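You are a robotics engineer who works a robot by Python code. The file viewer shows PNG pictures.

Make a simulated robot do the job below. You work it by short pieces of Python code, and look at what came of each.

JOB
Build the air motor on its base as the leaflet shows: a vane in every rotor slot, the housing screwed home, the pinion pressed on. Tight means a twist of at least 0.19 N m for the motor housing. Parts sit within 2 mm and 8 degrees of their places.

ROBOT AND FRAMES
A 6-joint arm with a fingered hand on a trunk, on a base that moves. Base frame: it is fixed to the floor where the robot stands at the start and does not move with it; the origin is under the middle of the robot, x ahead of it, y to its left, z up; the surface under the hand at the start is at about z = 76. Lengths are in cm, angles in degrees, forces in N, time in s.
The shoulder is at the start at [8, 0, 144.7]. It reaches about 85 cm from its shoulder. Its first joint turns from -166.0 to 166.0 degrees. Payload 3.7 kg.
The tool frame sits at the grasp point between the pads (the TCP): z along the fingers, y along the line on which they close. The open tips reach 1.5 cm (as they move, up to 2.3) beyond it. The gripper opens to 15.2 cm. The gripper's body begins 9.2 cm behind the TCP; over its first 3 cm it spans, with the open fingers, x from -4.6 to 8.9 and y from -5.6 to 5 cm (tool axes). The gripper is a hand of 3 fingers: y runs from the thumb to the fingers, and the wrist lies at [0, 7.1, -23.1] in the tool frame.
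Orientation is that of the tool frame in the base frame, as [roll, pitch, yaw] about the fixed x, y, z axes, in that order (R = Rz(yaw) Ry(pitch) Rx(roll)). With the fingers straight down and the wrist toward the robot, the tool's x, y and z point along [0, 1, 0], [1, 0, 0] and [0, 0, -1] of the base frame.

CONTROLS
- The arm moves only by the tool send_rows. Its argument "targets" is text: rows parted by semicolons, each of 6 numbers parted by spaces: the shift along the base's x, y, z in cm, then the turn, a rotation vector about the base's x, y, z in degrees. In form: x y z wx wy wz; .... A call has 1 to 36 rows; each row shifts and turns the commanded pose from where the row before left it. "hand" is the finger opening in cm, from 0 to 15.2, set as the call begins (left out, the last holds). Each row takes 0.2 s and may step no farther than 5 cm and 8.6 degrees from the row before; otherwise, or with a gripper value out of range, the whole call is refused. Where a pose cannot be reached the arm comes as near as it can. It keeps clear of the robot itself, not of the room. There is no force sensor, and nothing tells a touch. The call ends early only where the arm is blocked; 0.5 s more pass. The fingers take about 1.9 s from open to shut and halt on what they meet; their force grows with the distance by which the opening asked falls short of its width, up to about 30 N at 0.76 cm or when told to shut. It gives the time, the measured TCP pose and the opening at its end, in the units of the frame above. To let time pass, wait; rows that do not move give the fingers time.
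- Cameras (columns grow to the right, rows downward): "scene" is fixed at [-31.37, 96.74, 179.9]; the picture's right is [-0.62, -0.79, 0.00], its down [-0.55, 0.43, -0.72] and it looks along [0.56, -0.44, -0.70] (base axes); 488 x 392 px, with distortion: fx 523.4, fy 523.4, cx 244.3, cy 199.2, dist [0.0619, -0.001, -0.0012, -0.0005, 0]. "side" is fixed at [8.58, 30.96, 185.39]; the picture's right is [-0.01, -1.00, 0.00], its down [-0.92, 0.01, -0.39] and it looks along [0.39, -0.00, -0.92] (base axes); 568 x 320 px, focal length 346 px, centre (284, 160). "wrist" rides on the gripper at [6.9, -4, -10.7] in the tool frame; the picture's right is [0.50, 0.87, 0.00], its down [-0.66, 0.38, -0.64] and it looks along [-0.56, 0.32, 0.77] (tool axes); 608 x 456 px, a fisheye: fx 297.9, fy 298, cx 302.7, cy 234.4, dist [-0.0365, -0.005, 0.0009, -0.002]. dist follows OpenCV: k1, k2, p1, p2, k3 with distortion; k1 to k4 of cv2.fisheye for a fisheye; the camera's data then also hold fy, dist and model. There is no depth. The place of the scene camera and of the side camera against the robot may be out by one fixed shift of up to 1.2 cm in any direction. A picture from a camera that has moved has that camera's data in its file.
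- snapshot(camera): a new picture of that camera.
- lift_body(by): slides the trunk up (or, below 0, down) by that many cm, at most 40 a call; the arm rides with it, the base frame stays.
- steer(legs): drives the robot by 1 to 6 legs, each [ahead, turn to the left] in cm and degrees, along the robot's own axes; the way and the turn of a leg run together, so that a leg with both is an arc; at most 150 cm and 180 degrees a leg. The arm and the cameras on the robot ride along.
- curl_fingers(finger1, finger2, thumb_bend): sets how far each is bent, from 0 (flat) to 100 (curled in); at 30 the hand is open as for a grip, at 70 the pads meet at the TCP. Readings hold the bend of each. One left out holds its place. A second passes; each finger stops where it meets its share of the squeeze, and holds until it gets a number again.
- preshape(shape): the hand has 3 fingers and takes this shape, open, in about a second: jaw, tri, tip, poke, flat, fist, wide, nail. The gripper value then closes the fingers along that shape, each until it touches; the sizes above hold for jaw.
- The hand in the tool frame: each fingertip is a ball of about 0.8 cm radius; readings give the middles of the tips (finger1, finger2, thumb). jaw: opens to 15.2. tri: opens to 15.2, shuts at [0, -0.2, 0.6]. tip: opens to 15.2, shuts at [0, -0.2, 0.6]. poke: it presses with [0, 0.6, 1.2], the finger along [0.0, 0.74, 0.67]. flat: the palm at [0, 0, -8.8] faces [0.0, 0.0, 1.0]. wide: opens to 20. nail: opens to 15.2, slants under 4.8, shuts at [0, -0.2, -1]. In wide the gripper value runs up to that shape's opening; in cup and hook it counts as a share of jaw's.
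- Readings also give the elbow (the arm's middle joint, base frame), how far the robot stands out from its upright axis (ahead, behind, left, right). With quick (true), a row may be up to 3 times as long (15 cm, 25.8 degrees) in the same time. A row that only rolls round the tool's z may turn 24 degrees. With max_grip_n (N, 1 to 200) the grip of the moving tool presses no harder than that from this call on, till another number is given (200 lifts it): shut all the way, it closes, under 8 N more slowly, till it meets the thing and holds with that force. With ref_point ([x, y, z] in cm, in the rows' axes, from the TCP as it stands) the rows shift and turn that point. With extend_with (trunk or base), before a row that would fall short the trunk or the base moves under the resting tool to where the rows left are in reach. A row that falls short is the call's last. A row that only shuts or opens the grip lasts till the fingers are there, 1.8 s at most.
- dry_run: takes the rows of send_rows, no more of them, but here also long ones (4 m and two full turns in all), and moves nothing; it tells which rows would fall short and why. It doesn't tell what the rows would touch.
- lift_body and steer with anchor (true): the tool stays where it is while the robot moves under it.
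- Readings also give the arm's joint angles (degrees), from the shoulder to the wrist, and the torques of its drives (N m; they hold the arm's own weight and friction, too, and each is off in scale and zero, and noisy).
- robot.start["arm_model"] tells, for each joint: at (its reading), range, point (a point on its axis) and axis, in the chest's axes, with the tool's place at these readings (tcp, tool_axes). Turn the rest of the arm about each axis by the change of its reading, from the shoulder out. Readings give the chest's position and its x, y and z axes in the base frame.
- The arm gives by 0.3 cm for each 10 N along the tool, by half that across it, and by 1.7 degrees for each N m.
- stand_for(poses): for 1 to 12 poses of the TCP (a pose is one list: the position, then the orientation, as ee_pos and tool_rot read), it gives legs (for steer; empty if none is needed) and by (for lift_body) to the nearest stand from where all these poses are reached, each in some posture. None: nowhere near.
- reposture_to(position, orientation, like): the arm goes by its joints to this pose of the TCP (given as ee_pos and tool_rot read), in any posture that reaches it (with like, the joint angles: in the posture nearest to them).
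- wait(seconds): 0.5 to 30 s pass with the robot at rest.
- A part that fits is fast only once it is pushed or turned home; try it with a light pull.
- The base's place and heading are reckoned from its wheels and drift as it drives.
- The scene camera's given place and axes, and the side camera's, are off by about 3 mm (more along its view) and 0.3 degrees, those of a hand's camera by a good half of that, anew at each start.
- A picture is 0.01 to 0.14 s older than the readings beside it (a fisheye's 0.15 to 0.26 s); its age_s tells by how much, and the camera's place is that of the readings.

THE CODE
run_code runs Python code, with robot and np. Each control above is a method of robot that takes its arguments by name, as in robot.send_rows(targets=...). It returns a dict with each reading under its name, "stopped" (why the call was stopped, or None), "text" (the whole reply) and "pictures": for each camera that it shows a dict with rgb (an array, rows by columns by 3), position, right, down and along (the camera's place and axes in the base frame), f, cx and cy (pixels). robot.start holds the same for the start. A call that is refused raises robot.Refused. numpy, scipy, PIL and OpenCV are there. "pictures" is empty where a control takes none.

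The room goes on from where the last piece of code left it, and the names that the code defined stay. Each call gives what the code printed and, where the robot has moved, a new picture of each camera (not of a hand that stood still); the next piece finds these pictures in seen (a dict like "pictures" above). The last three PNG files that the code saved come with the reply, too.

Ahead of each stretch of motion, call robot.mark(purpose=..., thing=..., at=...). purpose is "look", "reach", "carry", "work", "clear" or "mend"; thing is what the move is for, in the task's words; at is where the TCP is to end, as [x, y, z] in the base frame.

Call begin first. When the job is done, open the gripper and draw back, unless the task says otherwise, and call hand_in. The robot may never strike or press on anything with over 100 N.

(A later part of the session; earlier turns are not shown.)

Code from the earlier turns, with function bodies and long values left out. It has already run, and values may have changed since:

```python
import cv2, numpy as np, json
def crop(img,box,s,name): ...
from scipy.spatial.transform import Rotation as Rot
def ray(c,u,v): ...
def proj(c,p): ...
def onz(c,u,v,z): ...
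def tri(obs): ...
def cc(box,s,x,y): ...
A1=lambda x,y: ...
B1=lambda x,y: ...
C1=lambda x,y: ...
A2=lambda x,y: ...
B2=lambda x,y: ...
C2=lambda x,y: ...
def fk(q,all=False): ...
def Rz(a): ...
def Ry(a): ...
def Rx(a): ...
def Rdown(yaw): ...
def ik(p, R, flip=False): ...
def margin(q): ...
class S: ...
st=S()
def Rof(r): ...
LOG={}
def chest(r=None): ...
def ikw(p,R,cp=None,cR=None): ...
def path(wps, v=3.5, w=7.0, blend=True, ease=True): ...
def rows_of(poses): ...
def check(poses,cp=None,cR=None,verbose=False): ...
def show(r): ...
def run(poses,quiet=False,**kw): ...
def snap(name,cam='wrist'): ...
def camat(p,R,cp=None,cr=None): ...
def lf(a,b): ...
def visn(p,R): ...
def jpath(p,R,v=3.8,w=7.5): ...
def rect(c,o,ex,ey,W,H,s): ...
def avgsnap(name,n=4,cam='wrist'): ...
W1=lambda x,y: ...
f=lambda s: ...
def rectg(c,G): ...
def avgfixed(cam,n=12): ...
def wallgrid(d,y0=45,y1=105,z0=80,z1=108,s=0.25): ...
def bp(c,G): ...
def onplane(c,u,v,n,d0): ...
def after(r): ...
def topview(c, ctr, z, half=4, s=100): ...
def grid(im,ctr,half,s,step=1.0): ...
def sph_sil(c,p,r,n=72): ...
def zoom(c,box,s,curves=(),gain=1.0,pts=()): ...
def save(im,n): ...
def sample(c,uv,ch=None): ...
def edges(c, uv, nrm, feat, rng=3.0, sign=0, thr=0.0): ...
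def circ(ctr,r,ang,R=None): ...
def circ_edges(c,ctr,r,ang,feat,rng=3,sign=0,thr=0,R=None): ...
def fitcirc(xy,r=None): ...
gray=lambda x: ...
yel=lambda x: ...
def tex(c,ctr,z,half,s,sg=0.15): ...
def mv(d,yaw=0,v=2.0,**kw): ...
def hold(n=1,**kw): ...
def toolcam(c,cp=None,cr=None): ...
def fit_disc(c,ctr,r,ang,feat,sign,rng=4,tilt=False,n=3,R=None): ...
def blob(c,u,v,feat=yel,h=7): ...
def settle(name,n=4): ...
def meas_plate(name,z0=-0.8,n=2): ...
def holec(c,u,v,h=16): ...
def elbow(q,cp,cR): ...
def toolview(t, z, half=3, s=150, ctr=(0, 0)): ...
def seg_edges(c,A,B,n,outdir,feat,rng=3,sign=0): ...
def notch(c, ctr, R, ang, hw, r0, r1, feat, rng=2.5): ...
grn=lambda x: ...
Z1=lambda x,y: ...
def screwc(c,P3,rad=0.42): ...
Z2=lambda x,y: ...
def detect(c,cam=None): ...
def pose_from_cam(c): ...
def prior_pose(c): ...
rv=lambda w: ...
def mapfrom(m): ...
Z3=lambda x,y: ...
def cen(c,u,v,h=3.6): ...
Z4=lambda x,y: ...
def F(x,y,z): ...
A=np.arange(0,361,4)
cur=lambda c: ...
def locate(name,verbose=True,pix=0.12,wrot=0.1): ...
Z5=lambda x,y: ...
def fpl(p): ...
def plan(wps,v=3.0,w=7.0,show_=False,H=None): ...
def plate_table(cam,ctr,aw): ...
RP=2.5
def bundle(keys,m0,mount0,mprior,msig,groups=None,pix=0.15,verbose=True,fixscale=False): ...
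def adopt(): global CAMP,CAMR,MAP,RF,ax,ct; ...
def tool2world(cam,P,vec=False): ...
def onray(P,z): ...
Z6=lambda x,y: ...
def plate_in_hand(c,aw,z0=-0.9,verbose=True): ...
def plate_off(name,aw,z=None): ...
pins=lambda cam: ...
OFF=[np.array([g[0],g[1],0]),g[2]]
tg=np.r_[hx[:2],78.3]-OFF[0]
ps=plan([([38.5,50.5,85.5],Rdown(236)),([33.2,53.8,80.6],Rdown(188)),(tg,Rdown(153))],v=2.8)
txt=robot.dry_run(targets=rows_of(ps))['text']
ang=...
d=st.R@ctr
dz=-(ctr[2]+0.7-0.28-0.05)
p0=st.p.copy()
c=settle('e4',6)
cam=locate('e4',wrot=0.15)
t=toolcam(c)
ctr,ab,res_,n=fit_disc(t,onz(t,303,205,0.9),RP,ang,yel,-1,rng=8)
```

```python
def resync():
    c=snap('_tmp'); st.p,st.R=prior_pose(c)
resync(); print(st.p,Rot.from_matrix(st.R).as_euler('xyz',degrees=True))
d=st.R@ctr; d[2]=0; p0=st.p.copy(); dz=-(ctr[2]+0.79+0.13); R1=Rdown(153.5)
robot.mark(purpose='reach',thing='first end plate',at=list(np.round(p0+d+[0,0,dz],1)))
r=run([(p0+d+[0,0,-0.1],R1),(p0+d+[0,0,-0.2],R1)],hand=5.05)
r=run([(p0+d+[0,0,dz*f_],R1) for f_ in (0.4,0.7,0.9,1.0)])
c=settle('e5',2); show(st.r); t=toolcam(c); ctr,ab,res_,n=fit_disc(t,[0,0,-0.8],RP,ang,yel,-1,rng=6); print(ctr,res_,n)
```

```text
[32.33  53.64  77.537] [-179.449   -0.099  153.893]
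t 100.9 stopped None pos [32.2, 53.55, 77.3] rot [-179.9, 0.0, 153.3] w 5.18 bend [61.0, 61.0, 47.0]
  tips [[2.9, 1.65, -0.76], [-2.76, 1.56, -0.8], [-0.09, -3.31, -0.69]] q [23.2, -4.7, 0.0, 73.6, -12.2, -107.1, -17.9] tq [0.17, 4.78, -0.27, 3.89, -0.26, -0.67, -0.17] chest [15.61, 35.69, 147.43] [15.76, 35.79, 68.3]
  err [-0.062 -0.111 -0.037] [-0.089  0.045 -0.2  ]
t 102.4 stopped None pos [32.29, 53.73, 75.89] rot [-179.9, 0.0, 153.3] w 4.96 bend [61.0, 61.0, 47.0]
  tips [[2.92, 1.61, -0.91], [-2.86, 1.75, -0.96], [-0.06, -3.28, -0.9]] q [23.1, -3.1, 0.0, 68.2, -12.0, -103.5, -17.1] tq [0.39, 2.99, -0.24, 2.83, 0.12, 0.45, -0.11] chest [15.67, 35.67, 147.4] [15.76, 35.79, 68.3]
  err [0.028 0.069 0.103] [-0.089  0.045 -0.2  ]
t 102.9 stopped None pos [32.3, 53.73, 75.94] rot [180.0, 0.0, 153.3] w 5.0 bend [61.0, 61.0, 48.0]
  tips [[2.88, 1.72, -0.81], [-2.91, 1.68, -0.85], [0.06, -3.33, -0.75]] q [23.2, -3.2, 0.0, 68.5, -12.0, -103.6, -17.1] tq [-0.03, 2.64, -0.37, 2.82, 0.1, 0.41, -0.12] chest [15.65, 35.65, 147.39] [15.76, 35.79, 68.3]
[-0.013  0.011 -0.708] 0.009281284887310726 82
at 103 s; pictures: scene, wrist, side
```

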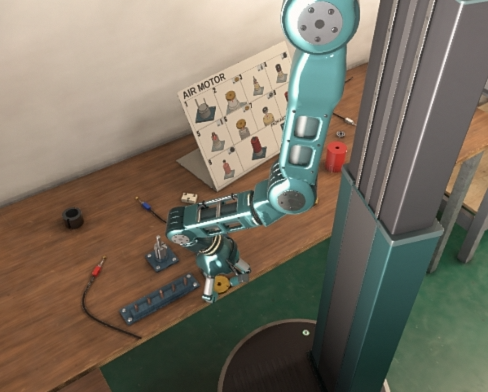

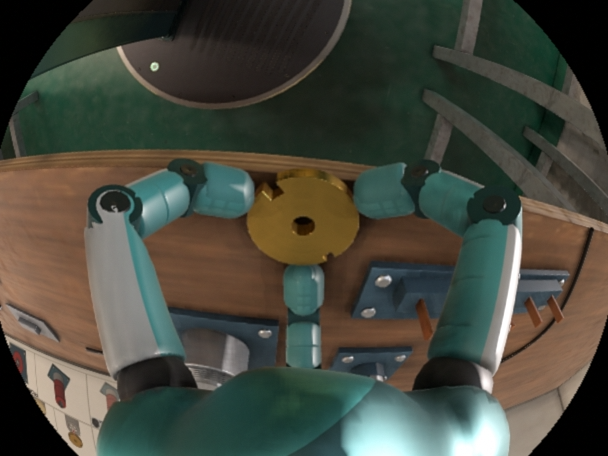

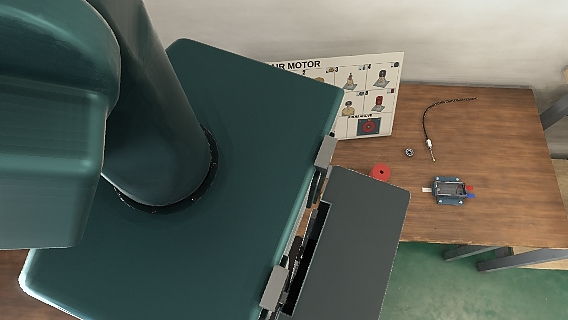

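```python
def camfit(name):
    c=LOG[name]; p,R=prior_pose(c); cam=camat(p+OFF[0],Rz(OFF[1])@R); cam['f32']=c['f32']; cam['rgb']=c['rgb']; return cam
cg=camfit('g1'); cm=LOG['m2']['cam']; cm1=LOG['m1']['cam']
save(zoom(cg,(222,305,365,360),9,gain=1.2),'a.png'); save(zoom(cm,(20,170,100,228),14),'b.png')
ims=[grid(topview(k,[50,19.5],76.9,5,55),[50,19.5],5,55) for k in (cg,cm)]
save(np.hstack(ims),'c.png')
```

```text
at 103 s; pictures: a.png, b.png, c.png
```

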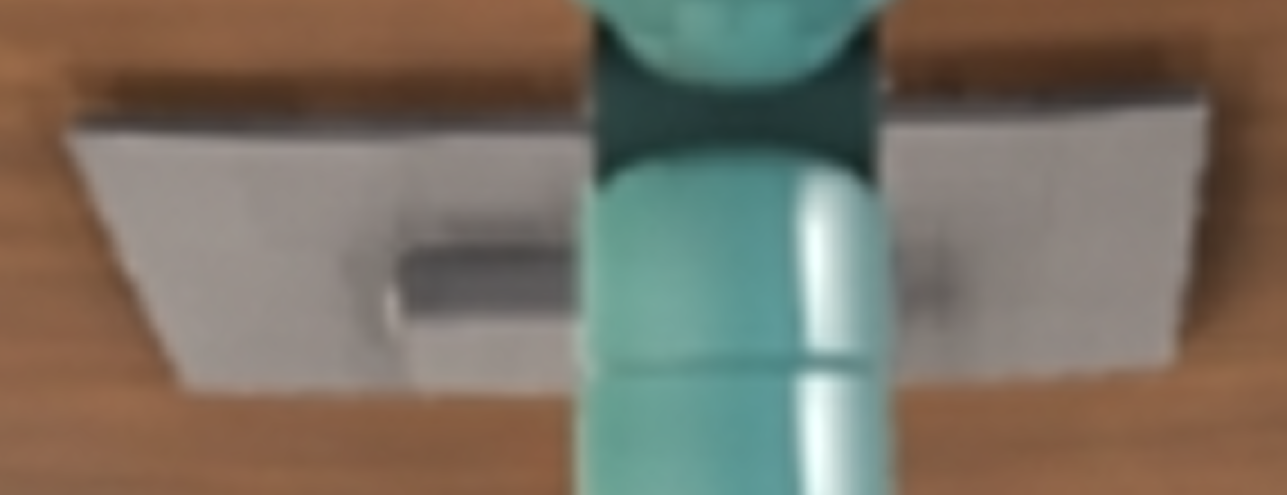

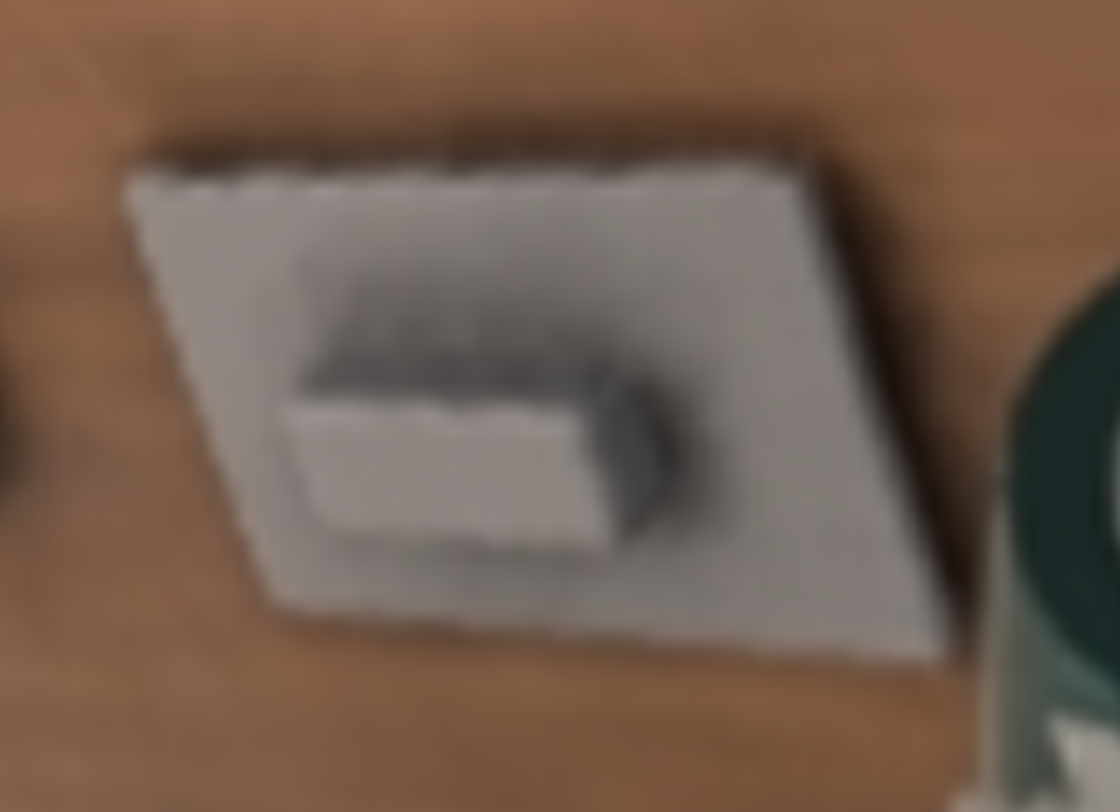

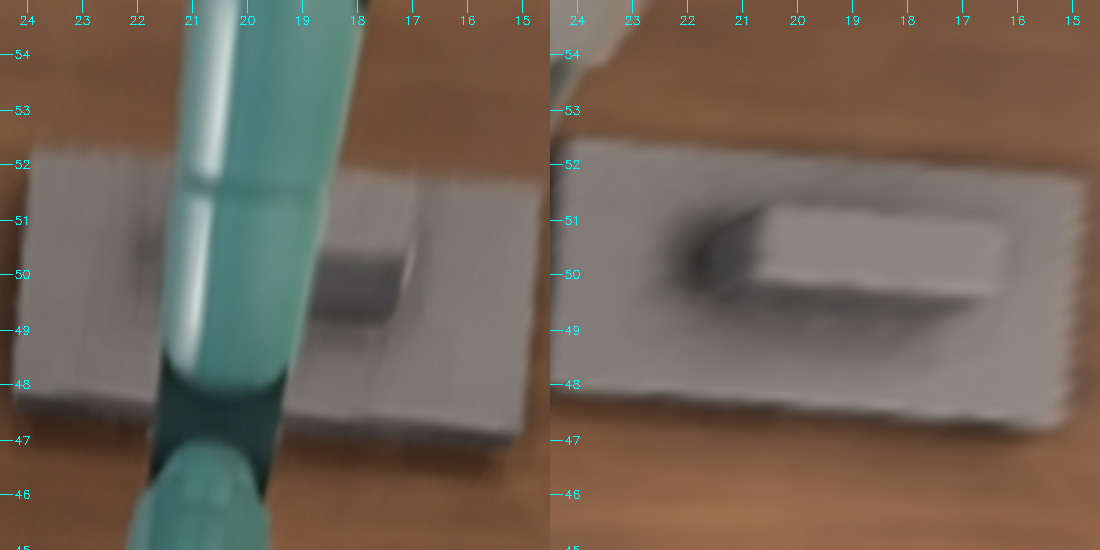

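```python
Ga=lambda x,y:(cg,*cc((222,305),9,x,y)); Gb=lambda x,y:(cm,*cc((20,170),14,x,y))
for n,o in {'lid NR':[Ga(68,133),Gb(122,185)],'lid NL':[Ga(1208,100),Gb(803,172)],'lid FR':[Ga(182,390),Gb(275,610)],'lid FL':[Ga(1172,360),Gb(957,662)],'boss NR':[Ga(398,320),Gb(280,402)]}.items(): print(n,*tri(o))
for z in (77.5,77.7,77.9): print(z,onz(cm,*cc((20,170),14,np.array([280,580,620,318]),np.array([402,405,550,530])),z))
```

```text
lid NR [47.346 14.949 76.756] [array([-0.03,  0.08]), array([ 0.03, -0.05])]
lid NL [48.205 24.317 76.594] [array([ 0.15, -0.41]), array([-0.15,  0.27])]
lid FR [51.901 14.498 76.744] [array([ 0.02, -0.04]), array([-0.02,  0.03])]
lid FL [52.701 23.945 76.614] [array([ 0.01, -0.03]), array([-0.01,  0.02])]
boss NR [49.171 17.424 77.594] [array([-0.02,  0.05]), array([ 0.02, -0.03])]
77.5 [[49.234 17.277 77.5  ]
 [49.502 21.611 77.5  ]
 [50.88  21.34  77.5  ]
 [50.536 17.01  77.5  ]]
77.7 [[49.11  17.575 77.7  ]
 [49.375 21.866 77.7  ]
 [50.74  21.597 77.7  ]
 [50.399 17.31  77.7  ]]
77.9 [[48.986 17.872 77.9  ]
 [49.249 22.12  77.9  ]
 [50.6   21.854 77.9  ]
 [50.262 17.611 77.9  ]]
at 103 s; pictures: none, as the robot has not moved
```

```python
r=run([(st.p+[0,0,-0.08],st.R),(st.p+[0,0,-0.16],st.R),(st.p+[0,0,-0.22],st.R)],hand=0,max_grip_n=5)
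c=settle('e6',2); show(st.r); pc,pa=plate_in_hand(c,298)
if st.r['gripper_width']>4.55 and pc[2]<-0.8:
    robot.mark(purpose='carry',thing='first end plate',at=[49.9,19.4,77.4])
    p0=st.p.copy()
    r=run([(p0+[0,0,0.3],st.R),(p0+[0.05,0,0.7],st.R),(p0+[0.15,-0.1,1.2],st.R),(p0+[0.3,-0.4,1.6],st.R)])
    ps=plan([([33.4,47,77.4],Rdown(155)),([35.5,39,77.4],Rdown(161)),([42,28.5,77.7],Rdown(176)),([45.5,24.3,78.1],Rdown(184)),([49.8,19.35,78.1],Rdown(192))],v=2.6,w=5)
    if st.r['gripper_width']>4.55:
        r=run(ps); c=settle('e7',4); show(st.r); pc,pa=plate_in_hand(c,298)
```

```text
t 103.9 stopped None pos [32.31, 53.8, 75.7] rot [-179.9, -0.1, 153.3] w 4.78 bend [63.0, 63.0, 48.0]
  tips [[2.68, 1.62, -1.1], [-2.63, 1.49, -1.11], [-0.02, -3.19, -1.02]] q [23.2, -2.8, 0.0, 67.5, -12.0, -103.0, -17.1] tq [0.3, 3.84, -0.28, 2.71, 0.0, 0.28, -0.08] chest [15.7, 35.69, 147.38] [15.76, 35.79, 68.3]
  err [0.048 0.139 0.133] [-0.045  0.134 -0.2  ]
t 104.4 stopped None pos [32.31, 53.8, 75.7] rot [180.0, -0.1, 153.3] w 4.78 bend [63.0, 63.0, 48.0]
  tips [[2.68, 1.62, -1.1], [-2.63, 1.49, -1.11], [0.0, -3.22, -1.12]] q [23.2, -2.8, 0.0, 67.5, -12.0, -103.0, -17.1] tq [0.13, 3.02, -0.32, 3.01, -0.04, 0.14, -0.04] chest [15.69, 35.68, 147.38] [15.76, 35.79, 68.3]
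plate [-0.019  0.039 -0.934] 0.0078 tilt [-0.005  0.043 -0.945] [ 0.513 -0.114] hole [-0.018  0.053  0.523] wide [ 0.275 -0.349  1.884] narrow [ 0.1   -0.317  2.092] angle 296.13
t 105.6 stopped None pos [32.67, 53.43, 77.17] rot [-179.9, -0.1, 153.3] w 4.75 bend [62.0, 63.0, 49.0]
  tips [[2.71, 1.63, -0.98], [-2.72, 1.54, -1.0], [-0.03, -3.2, -1.03]] q [24.4, -4.6, 0.0, 73.1, -13.0, -106.5, -19.1] tq [-0.24, 4.33, -0.39, 4.16, -0.33, -0.8, -0.1] chest [15.69, 35.79, 147.4] [15.76, 35.79, 68.3]
  err [0.108 0.169 0.003] [-0.045  0.134 -0.2  ]
rows 17 min margin 9.1 at 0 max joint step 7.0 last q [  97.944   14.28     0.      51.212  -42.728  -45.003 -106.18 ]
t 109.4 stopped None pos [50.01, 19.34, 78.2] rot [179.7, -0.1, -168.2] w 4.7 bend [63.0, 63.0, 49.0]
  tips [[2.71, 1.63, -0.98], [-2.72, 1.54, -1.0], [0.04, -3.06, -1.1]] q [97.7, 14.6, 0.0, 51.0, -42.5, -45.5, -106.2] tq [-0.12, 12.77, -0.46, 5.19, -0.83, 0.09, -0.08] chest [15.71, 35.77, 147.4] [15.76, 35.79, 68.3]
  err [ 0.21 -0.01  0.1 ] [ 0.273  0.16  -0.2  ]
t 109.9 stopped None pos [50.01, 19.35, 78.2] rot [179.8, -0.1, -168.2] w 4.71 bend [63.0, 63.0, 49.0]
  tips [[2.71, 1.63, -0.98], [-2.72, 1.54, -1.0], [0.04, -3.06, -1.1]] q [97.7, 14.5, 0.0, 51.1, -42.6, -45.6, -106.0] tq [-0.07, 12.69, -0.5, 5.1, -0.71, 0.17, -0.1] chest [15.72, 35.76, 147.4] [15.76, 35.79, 68.3]
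plate [-0.002  0.013 -0.85 ] 0.0131 tilt [ 0.069  0.038 -0.907] [ 2.396 -0.546] hole [0.015 0.073 0.505] wide [ 0.255 -0.405  1.814] narrow [ 0.1   -0.361  2.316] angle 295.36
at 110 s; pictures: scene, wrist, side
```

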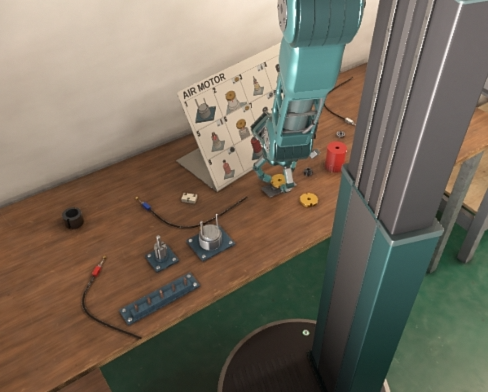

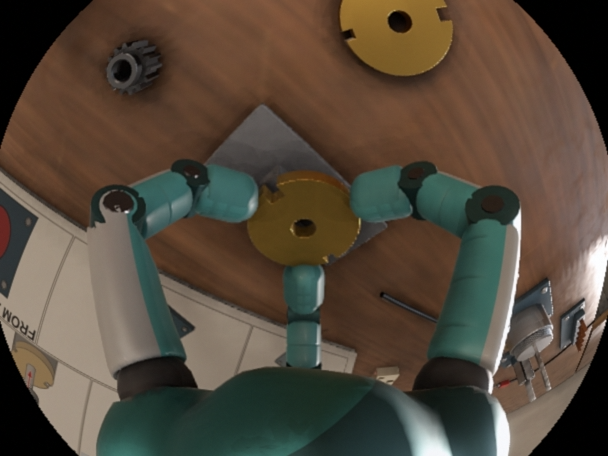

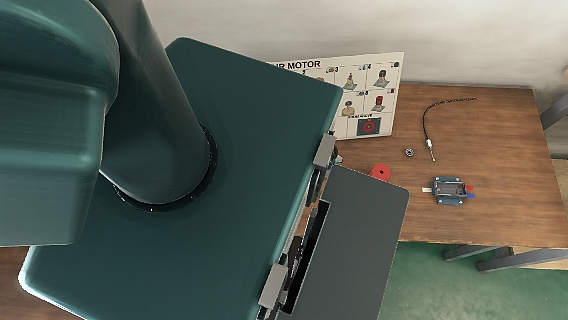

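```python
cam=camfit('e7'); Pw=tool2world(cam,pc)
k1=onz(cam,262.7,104.5,76.7); k2=onz(cam,387.5,226,76.7); print(Pw,k1,k2)
lidc=(k1+k2)/2+Rz(-3.3-1.5)@[2.27,0,0]; print('lid centre',lidc, 'plate A',plate_table(cam,[40.6,16.4],154))
d=lidc-Pw; d[2]=0; print(d)
p0=st.p.copy()
r=run([(p0+d+[0,0,z],st.R) for z in (-0.3,-0.6,-0.8)])
c=settle('e8',3); show(st.r); pc,pa=plate_in_hand(c,296)
```

```text
[50.081 19.413 79.048] [47.569 14.872 76.7  ] [48.268 24.114 76.7  ]
lid centre [50.181 19.303 76.7  ] plate A (array([40.763, 16.382, 76.74 ]), np.float64(154.1065056337318), np.float64(0.5189816773150857))
[ 0.1  -0.11  0.  ]
t 111.1 stopped None pos [49.95, 19.19, 77.38] rot [179.8, -0.1, -168.2] w 4.71 bend [63.0, 63.0, 49.0]
  tips [[2.71, 1.63, -0.98], [-2.64, 1.59, -1.0], [0.04, -3.06, -1.1]] q [97.9, 16.1, 0.0, 46.4, -44.8, -43.1, -103.1] tq [0.23, 14.36, -0.3, 4.46, -0.79, 0.25, -0.06] chest [15.7, 35.78, 147.4] [15.76, 35.79, 68.3]
  err [ 0.05 -0.05  0.08] [ 0.175  0.139 -0.2  ]
t 111.6 stopped None pos [49.97, 19.16, 77.35] rot [179.8, -0.1, -168.2] w 4.72 bend [63.0, 63.0, 49.0]
  tips [[2.71, 1.63, -0.98], [-2.64, 1.48, -0.97], [0.04, -3.06, -1.1]] q [97.9, 16.3, 0.0, 46.1, -44.8, -43.0, -103.1] tq [0.12, 13.98, -0.42, 4.71, -0.71, 0.13, -0.09] chest [15.7, 35.77, 147.4] [15.76, 35.79, 68.3]
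plate [ 0.033  0.026 -0.891] 0.0096 tilt [ 0.069  0.039 -0.913] [ 1.643 -0.332] hole [0.044 0.053 0.505] wide [ 0.32  -0.339  1.853] narrow [ 0.119 -0.248  2.068] angle 295.05
at 112 s; pictures: scene, wrist, side
```

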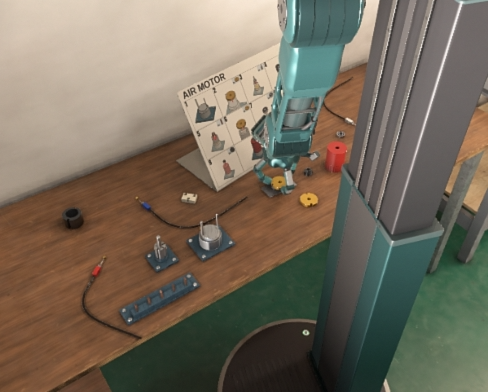

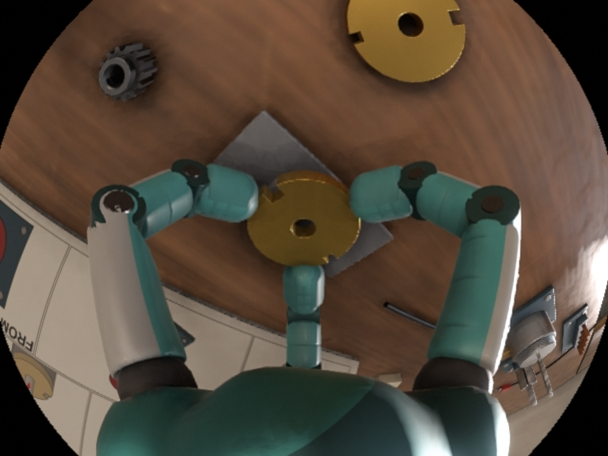

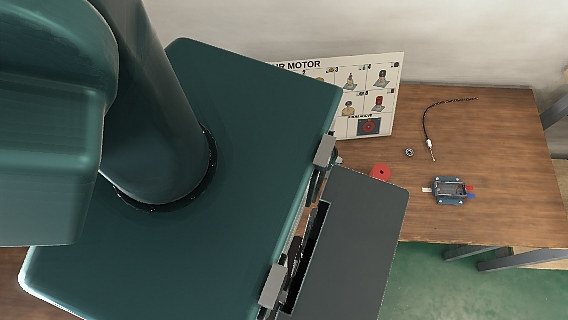

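```python
robot.mark(purpose='reach',thing='first end plate',at=[50.0,19.2,76.95])
p0=st.p.copy()
r=run([(p0+[0,0,z],st.R) for z in (0,0,-0.15,-0.36)],hand=5.15)
c=settle('e9',3); show(st.r); pc,pa=plate_in_hand(c,295,z0=-1.25)
```

```text
t 113.1 stopped None pos [49.99, 19.24, 76.99] rot [179.8, -0.1, -168.2] w 5.08 bend [60.0, 60.0, 47.0]
  tips [[2.89, 1.68, -0.74], [-2.86, 1.7, -0.78], [0.02, -3.38, -0.65]] q [97.7, 16.6, 0.0, 44.7, -45.7, -42.4, -101.7] tq [-0.39, 13.4, -0.31, 4.49, -0.55, 0.11, -0.07] chest [15.69, 35.77, 147.4] [15.76, 35.79, 68.3]
  err [ 0.09 -0.    0.05] [ 0.175  0.139 -0.2  ]
t 113.6 stopped None pos [50.0, 19.23, 77.0] rot [179.8, -0.1, -168.2] w 5.08 bend [60.0, 60.0, 47.0]
  tips [[2.89, 1.68, -0.74], [-2.86, 1.7, -0.78], [0.02, -3.38, -0.65]] q [97.7, 16.6, 0.0, 44.7, -45.7, -42.4, -101.7] tq [-0.01, 12.82, -0.45, 4.46, -0.49, 0.12, -0.12] chest [15.69, 35.77, 147.4] [15.76, 35.79, 68.3]
plate [ 0.038 -0.112 -1.172] 0.009 tilt [ 0.071 -0.098 -1.19 ] [ 0.944 -0.543] hole [ 0.051 -0.078  0.505] wide [ 0.366 -0.293  1.856] narrow [ 0.171 -0.203  2.077] angle 295.26
at 114 s; pictures: scene, wrist, side
```

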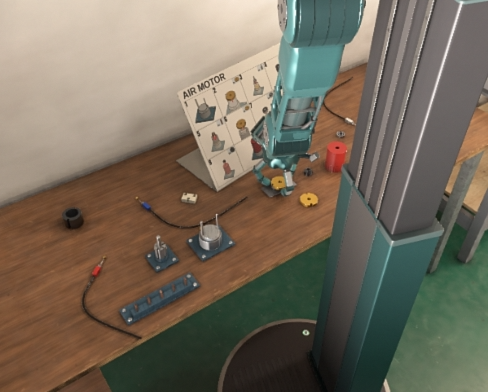

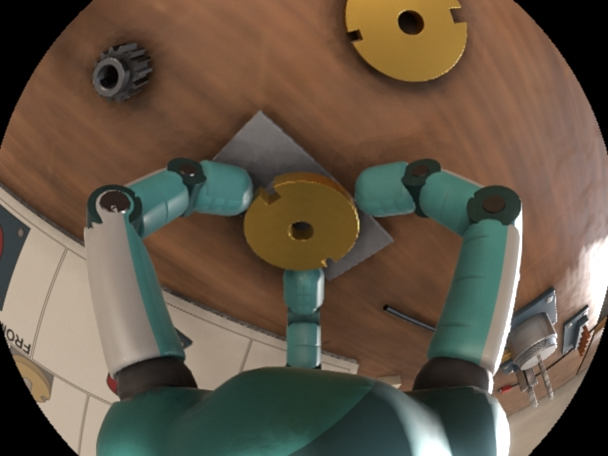

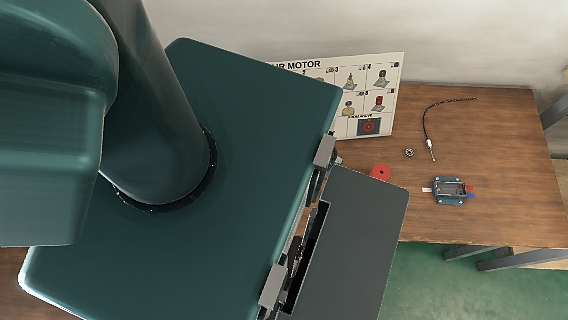

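```python
r=run([(st.p+[0,0,0],st.R)]*3,hand=0,max_grip_n=7)
robot.mark(purpose='carry',thing='first end plate',at=[44.7,47.3,80.1])
r=run([(st.p+[0,0,z],st.R) for z in (0.3,0.7,1.1)])
c=settle('e10',4); show(st.r); pc,pa=plate_in_hand(c,295,z0=-1.3)
t=toolcam(c); save(zoom(t,(220,150,390,300),7,[proj(t,circ(pc,RP,A))],1.5),'a.png')
ywm=86.77+pa-360; print(ywm)
ps=plan([([45,25,79.5],Rdown(160)),([41.5,30.5,80],Rdown(110)),([40.5,33.5,80.5],Rdown(65)),([41,36,83],Rdown(35)),([42.5,40,86.2],Rdown(22)),([44.7,47.3,85.9],Rdown(ywm))],v=2.6,w=6.5,show_=True)
```

```text
t 114.8 stopped None pos [49.99, 19.25, 76.96] rot [179.8, -0.1, -168.2] w 4.69 bend [63.0, 63.0, 49.0]
  tips [[2.73, 1.6, -1.0], [-2.65, 1.49, -1.02], [-0.02, -3.16, -0.92]] q [97.7, 16.7, 0.0, 44.6, -45.8, -42.3, -101.6] tq [0.18, 14.59, -0.34, 4.67, -0.67, 0.12, -0.11] chest [15.71, 35.77, 147.4] [15.76, 35.79, 68.3]
  err [0.09 0.01 0.02] [ 0.175  0.139 -0.2  ]
t 115.8 stopped None pos [50.07, 19.16, 78.03] rot [179.8, -0.1, -168.3] w 4.69 bend [63.0, 63.0, 49.0]
  tips [[2.73, 1.6, -1.0], [-2.65, 1.49, -1.02], [-0.02, -3.16, -0.92]] q [97.9, 15.2, 0.0, 49.8, -43.0, -45.0, -105.6] tq [0.44, 13.26, -0.38, 4.77, -0.56, 0.15, -0.16] chest [15.7, 35.77, 147.4] [15.76, 35.79, 68.3]
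  err [ 0.17 -0.08 -0.01] [ 0.175  0.139 -0.3  ]
t 116.3 stopped None pos [50.07, 19.17, 78.01] rot [179.8, -0.1, -168.2] w 4.69 bend [63.0, 63.0, 49.0]
  tips [[2.73, 1.6, -1.0], [-2.65, 1.49, -1.02], [-0.02, -3.16, -0.92]] q [97.9, 15.2, 0.0, 49.8, -43.0, -44.9, -105.6] tq [0.15, 14.13, -0.35, 5.0, -0.67, 0.2, -0.1] chest [15.7, 35.78, 147.4] [15.76, 35.79, 68.3]
plate [ 0.086  0.013 -1.342] 0.0096 tilt [ 0.097  0.027 -1.336] [ 0.563 -0.593] hole [0.082 0.029 0.509] wide [ 0.345 -0.31   1.847] narrow [ 0.184 -0.181  2.067] angle 295.24
22.010056897630477
rows 31 min margin -2.0 at 23 max joint step 10.8 last q [  73.12    -1.298    0.      89.645   36.518 -105.577   67.728]
[49.462 19.755 78.171] -171 [  97.241   13.644    0.      52.369  -43.203  -47.594 -103.375] 34.4
[48.489 20.899 78.461] -177 [ 95.553  11.617   0.     56.099 -43.483 -53.912 -97.939] 38.1
[47.515 22.043 78.751] 176 [ 93.925   9.862   0.     59.32  -43.397 -60.086 -92.711] 41.3
[46.542 23.187 79.041] 170 [ 92.374   8.307   0.     62.174 -42.964 -66.114 -87.64 ] 44.2
[45.569 24.331 79.331] 164 [ 90.919   6.899   0.     64.76  -42.205 -71.984 -82.67 ] 43.0
[44.815 25.291 79.526] 157 [ 89.741   6.192   0.     66.157 -41.22  -77.269 -77.6  ] 37.7
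[44.37 25.99 79.59] 151 [ 88.954   6.352   0.     66.101 -40.    -81.782 -72.414] 33.2
[43.925 26.689 79.654] 145 [ 88.33    6.498   0.     66.063 -38.44  -86.078 -67.297] 28.9
[43.48  27.388 79.717] 138 [ 87.863   6.607   0.     66.073 -36.567 -90.138 -62.202] 24.9
[43.035 28.087 79.781] 132 [ 87.545   6.656   0.     66.161 -34.402 -93.952 -57.089] 21.0
[42.59  28.787 79.844] 126 [ 87.366   6.627   0.     66.35  -31.96  -97.506 -51.925] 17.5
[42.145 29.486 79.908] 119 [  87.317    6.504    0.      66.663  -29.258 -100.791  -46.682] 14.2
[41.7   30.185 79.971] 113 [  87.387    6.271    0.      67.117  -26.307 -103.795  -41.337] 11.2
[41.422 30.733 80.039] 107 [  87.724    6.308    0.      67.23   -23.195 -106.348  -35.976] 8.7
[41.281 31.157 80.109] 100 [  88.282    6.536    0.      67.101  -19.942 -108.486  -30.593] 6.5
[41.14 31.58 80.18] 94 [  88.915    6.628    0.      67.148  -16.509 -110.338  -25.107] 4.7
[40.999 32.004 80.251] 87 [  89.611    6.578    0.      67.38   -12.919 -111.896  -19.52 ] 3.1
[40.857 32.428 80.321] 81 [  90.36     6.384    0.      67.801   -9.2   -113.153  -13.838] 1.8
[40.716 32.852 80.392] 75 [  91.151    6.042    0.      68.41    -5.381 -114.099   -8.074] 0.9
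[40.575 33.275 80.463] 68 [  91.973    5.554    0.      69.203   -1.498 -114.725   -2.245] 0.3
[40.55  33.749 80.749] 62 [  92.641    4.916    0.      70.686    2.543 -115.519    3.836] -0.5
[40.656 34.279 81.279] 56 [  93.112    4.147    0.      72.882    6.776 -116.476   10.306] -1.5
[40.762 34.808 81.808] 49 [  93.564    3.265    0.      75.188   11.017 -116.99    16.935] -2.0
[40.868 35.338 82.338] 43 [  93.983    2.274    0.      77.593   15.199 -117.044   23.672] -2.0
[40.974 35.868 82.868] 37 [  94.352    1.182    0.      80.083   19.249 -116.628   30.458] -1.6
[41.536 37.43  84.144] 30 [  92.401   -0.363    0.      84.717   24.624 -116.455   40.169] -1.5
[42.251 39.335 85.668] 24 [  89.509   -1.861    0.      89.754   29.961 -115.434   50.93 ] -0.4
[42.977 41.584 86.135] 22 [  85.087   -2.405    0.      91.37    32.916 -112.913   57.695] 2.1
[43.71  44.016 86.035] 22 [  79.934   -2.192    0.      90.921   34.644 -109.852   62.149] 5.1
[44.443 46.449 85.935] 22 [  74.862   -1.596    0.      90.05    36.082 -106.694   66.334] 8.3
[44.7 47.3 85.9] 22 [  73.12    -1.298    0.      89.645   36.518 -105.577   67.728] 9.4
at 116 s; pictures: scene, wrist, side, a.png
```

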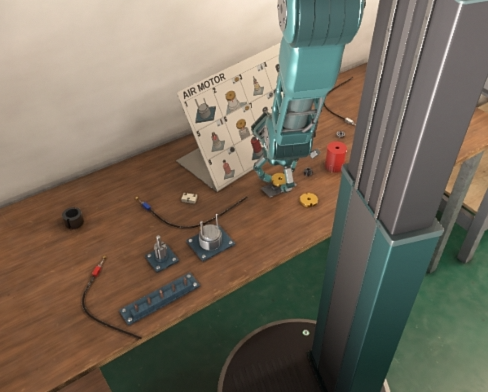

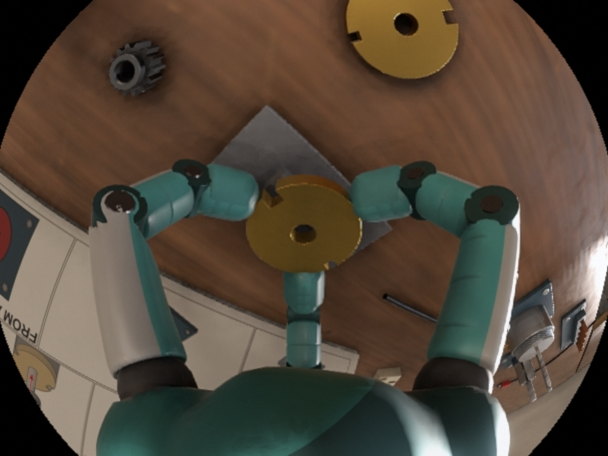

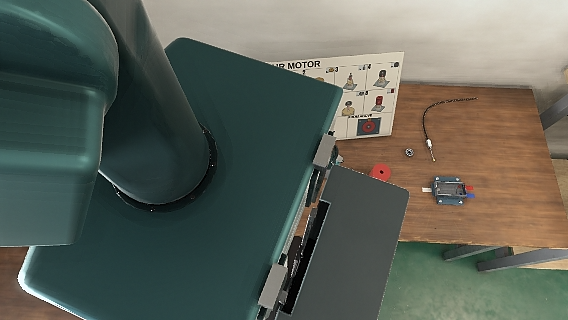

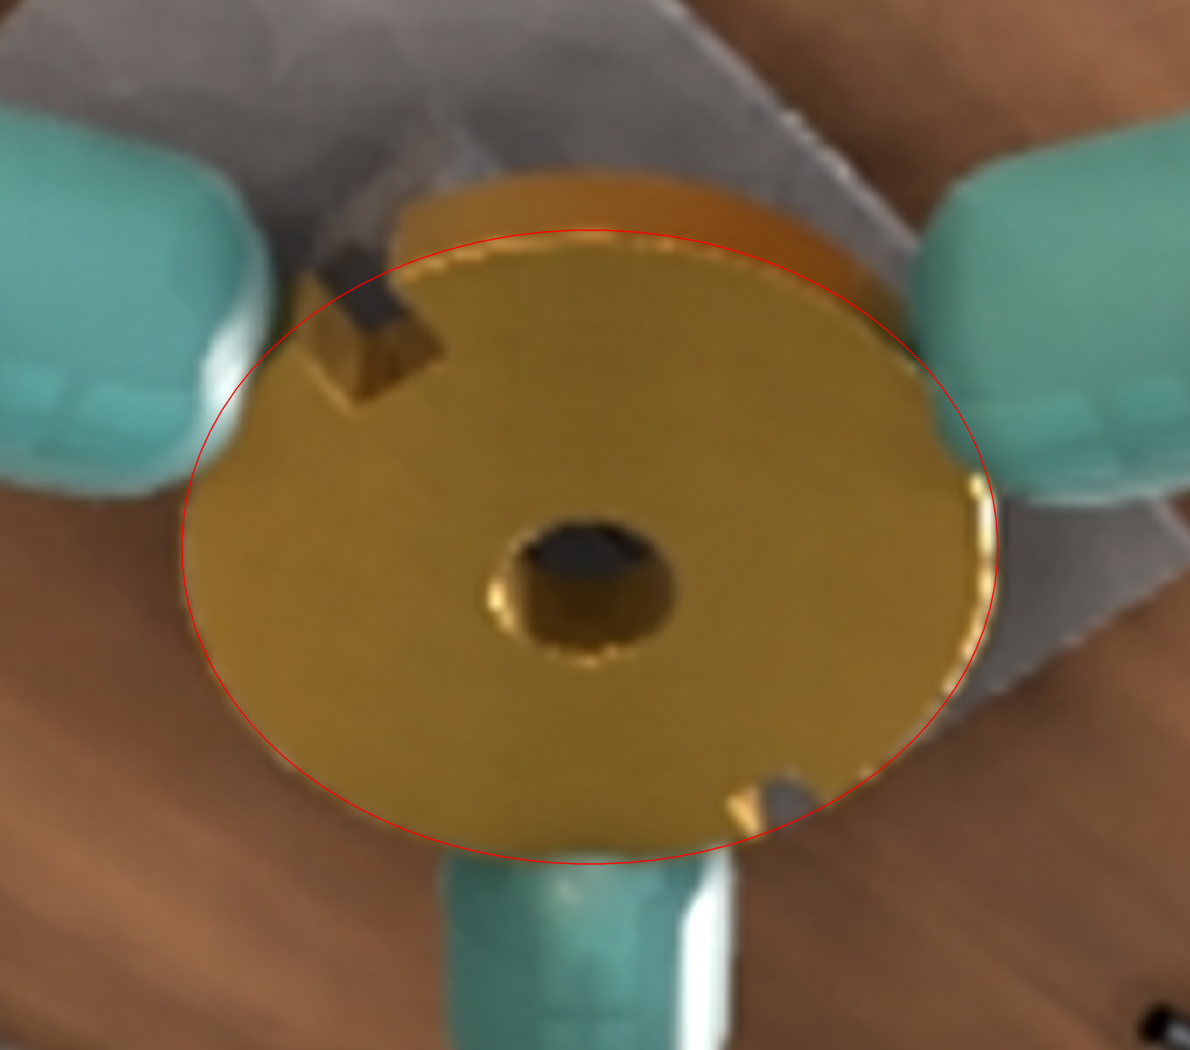

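```python
ps=plan([([47.5,25,79.5],Rdown(150)),([46.5,29.5,80],Rdown(95)),([46.5,33,81.3],Rdown(45)),([46.5,35.5,84],Rdown(20)),([46,39.5,86.3],Rdown(12)),([44.65,47.3,85.9],Rdown(ywm))],v=2.8,w=7)
print([round(margin(ikw(a,b)),1) for a,b in ps])
if check(ps)>2:
    r=run(ps); c=settle('h1',8); show(st.r); off,da=plate_off('h1',295); cam=c['cam']
    save(zoom(cam,(225,100,385,290),7,pins(cam),gain=1.2),'a.png')
```

```text
rows 31 min margin 3.3 at 23 max joint step 9.1 last q [  73.128   -1.382    0.      89.738   36.518 -105.589   67.726]
[np.float64(33.2), np.float64(34.6), np.float64(35.7), np.float64(36.5), np.float64(37.2), np.float64(37.8), np.float64(33.5), np.float64(29.5), np.float64(25.9), np.float64(22.6), np.float64(19.6), np.float64(16.9), np.float64(14.5), np.float64(12.3), np.float64(10.4), np.float64(8.6), np.float64(7.1), np.float64(5.9), np.float64(4.9), np.float64(4.3), np.float64(4.1), np.float64(4.2), np.float64(3.5), np.float64(3.3), np.float64(3.7), np.float64(4.5), np.float64(5.3), np.float64(6.4), np.float64(7.5), np.float64(8.9), np.float64(9.4)]
t 123.0 stopped None pos [44.94, 47.33, 85.87] rot [-179.6, -0.1, 21.9] w 4.7 bend [62.0, 63.0, 49.0]
  tips [[2.73, 1.6, -1.0], [-2.7, 1.47, -0.96], [-0.06, -3.2, -0.97]] q [73.3, -0.8, 0.0, 88.9, 36.7, -105.5, 67.5] tq [0.64, 7.64, -0.44, 4.97, 1.03, -0.39, -0.18] chest [15.7, 35.77, 147.4] [15.76, 35.79, 68.3]
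  err [ 0.29  0.03 -0.03] [ 0.408  0.057 -0.11 ]
t 123.5 stopped None pos [44.94, 47.31, 85.87] rot [-179.6, -0.1, 21.9] w 4.67 bend [63.0, 63.0, 49.0]
  tips [[2.73, 1.6, -1.0], [-2.7, 1.47, -0.96], [-0.06, -3.2, -0.97]] q [73.5, -0.8, 0.0, 88.8, 36.8, -105.5, 67.4] tq [0.4, 8.43, -0.44, 4.75, 0.87, -0.3, -0.11] chest [15.69, 35.8, 147.4] [15.76, 35.79, 68.3]
h1 n 6 rms 0.13 d [-0.135 -0.208 -0.03   0.068 -0.002 -0.016] fit [44.931 47.122 85.739] fit-cmd [ 0.281 -0.178 -0.161] sd [0.015 0.017 0.017]
plate [-0.015  0.069 -1.256] 0.0064 tilt [-0.019  0.084 -1.243] [ 0.39  -0.362] hole [0.    0.072 0.537] wide [ 0.368 -0.324  1.866] narrow [ 0.235 -0.233  2.062] angle 295.3
  world off [ 0.139 -0.302 86.994] angle off -0.2 if centred [ 0.174 -0.259 87.06 ]
at 123 s; pictures: scene, wrist, side, a.png
```

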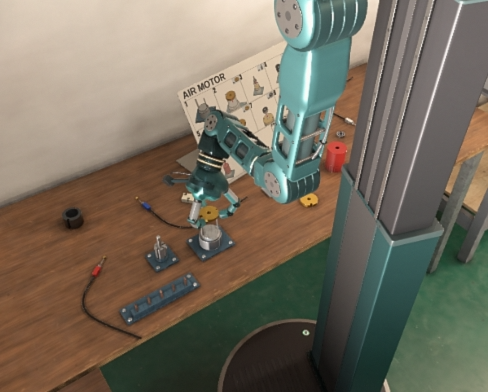

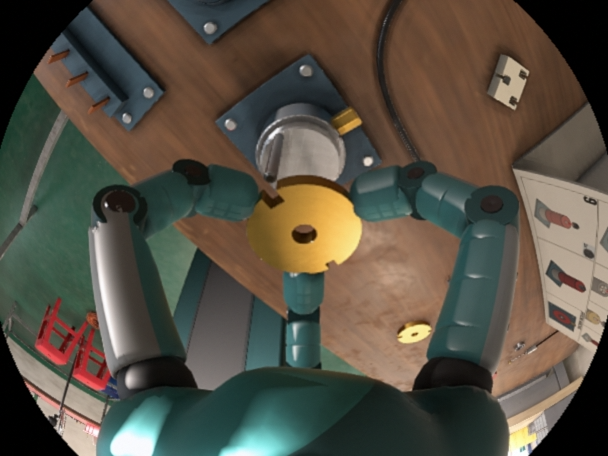

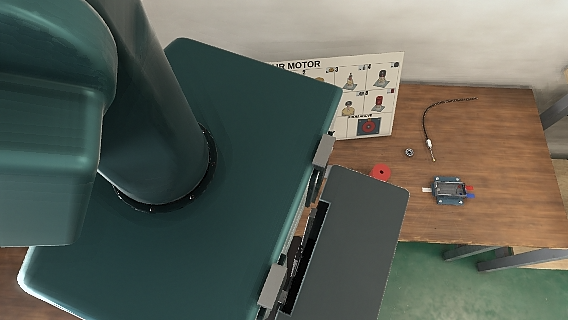

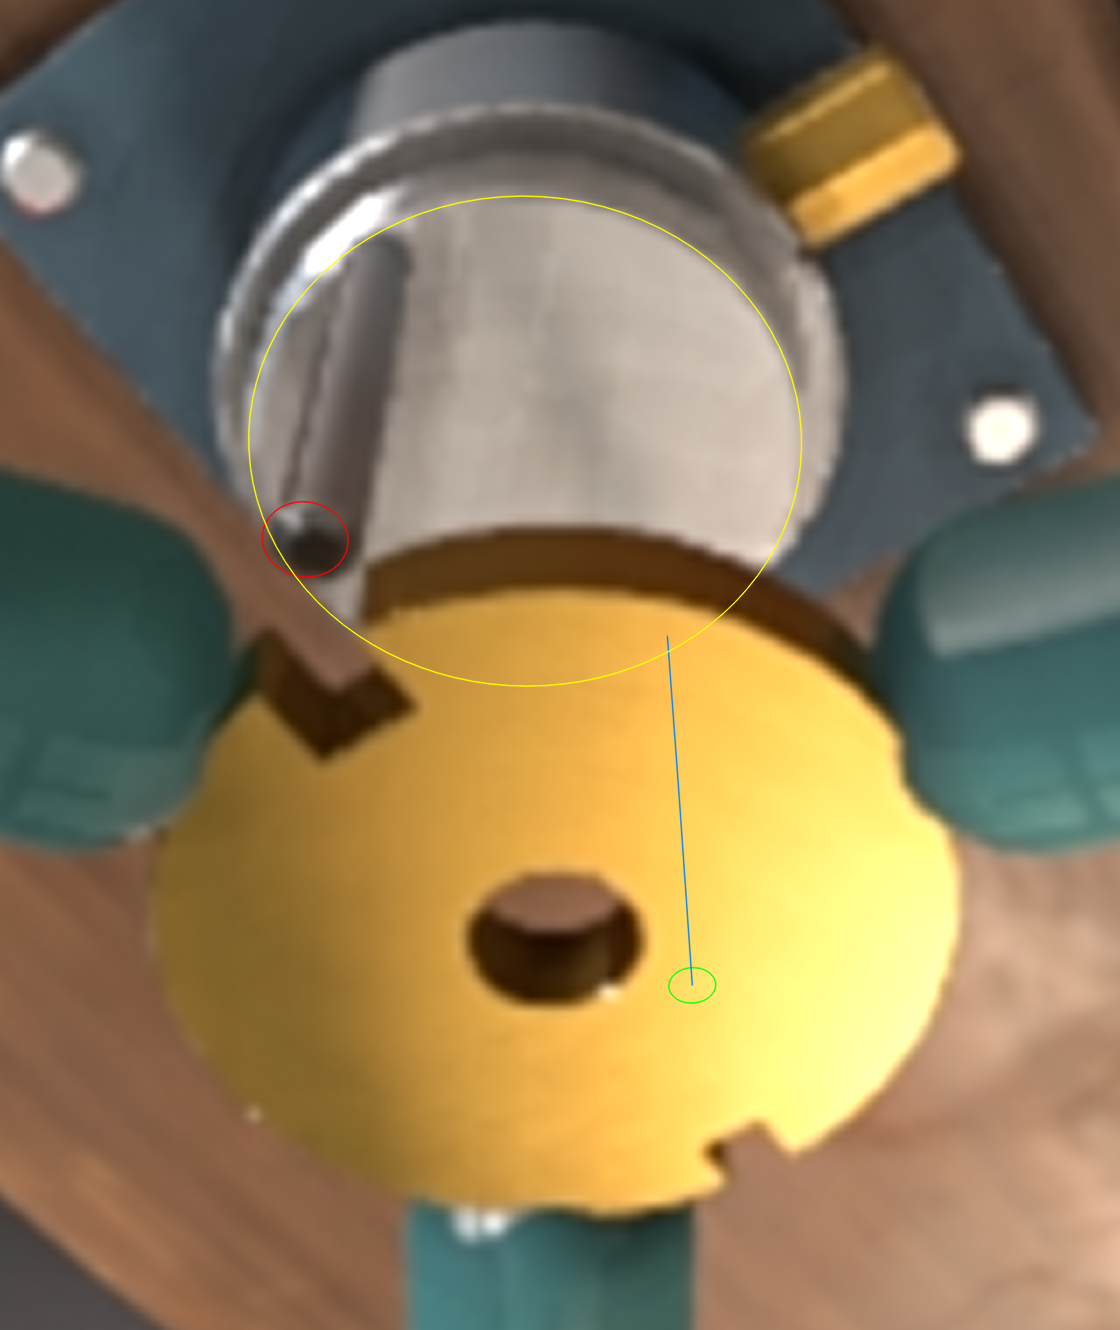

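```python
save(cv2.resize(LOG['h1']['rgb'],None,fx=2,fy=2,interpolation=cv2.INTER_CUBIC),'a.png')
sc=avgfixed('scene',6); sd=avgfixed('side',6)
save(cv2.resize(sc['rgb'],None,fx=2,fy=2,interpolation=cv2.INTER_CUBIC),'b.png')
save(cv2.resize(LOG['leaf2']['rgb'],None,fx=2,fy=2,interpolation=cv2.INTER_CUBIC),'c.png')
```

```text
at 123 s; pictures: a.png, b.png, c.png
```

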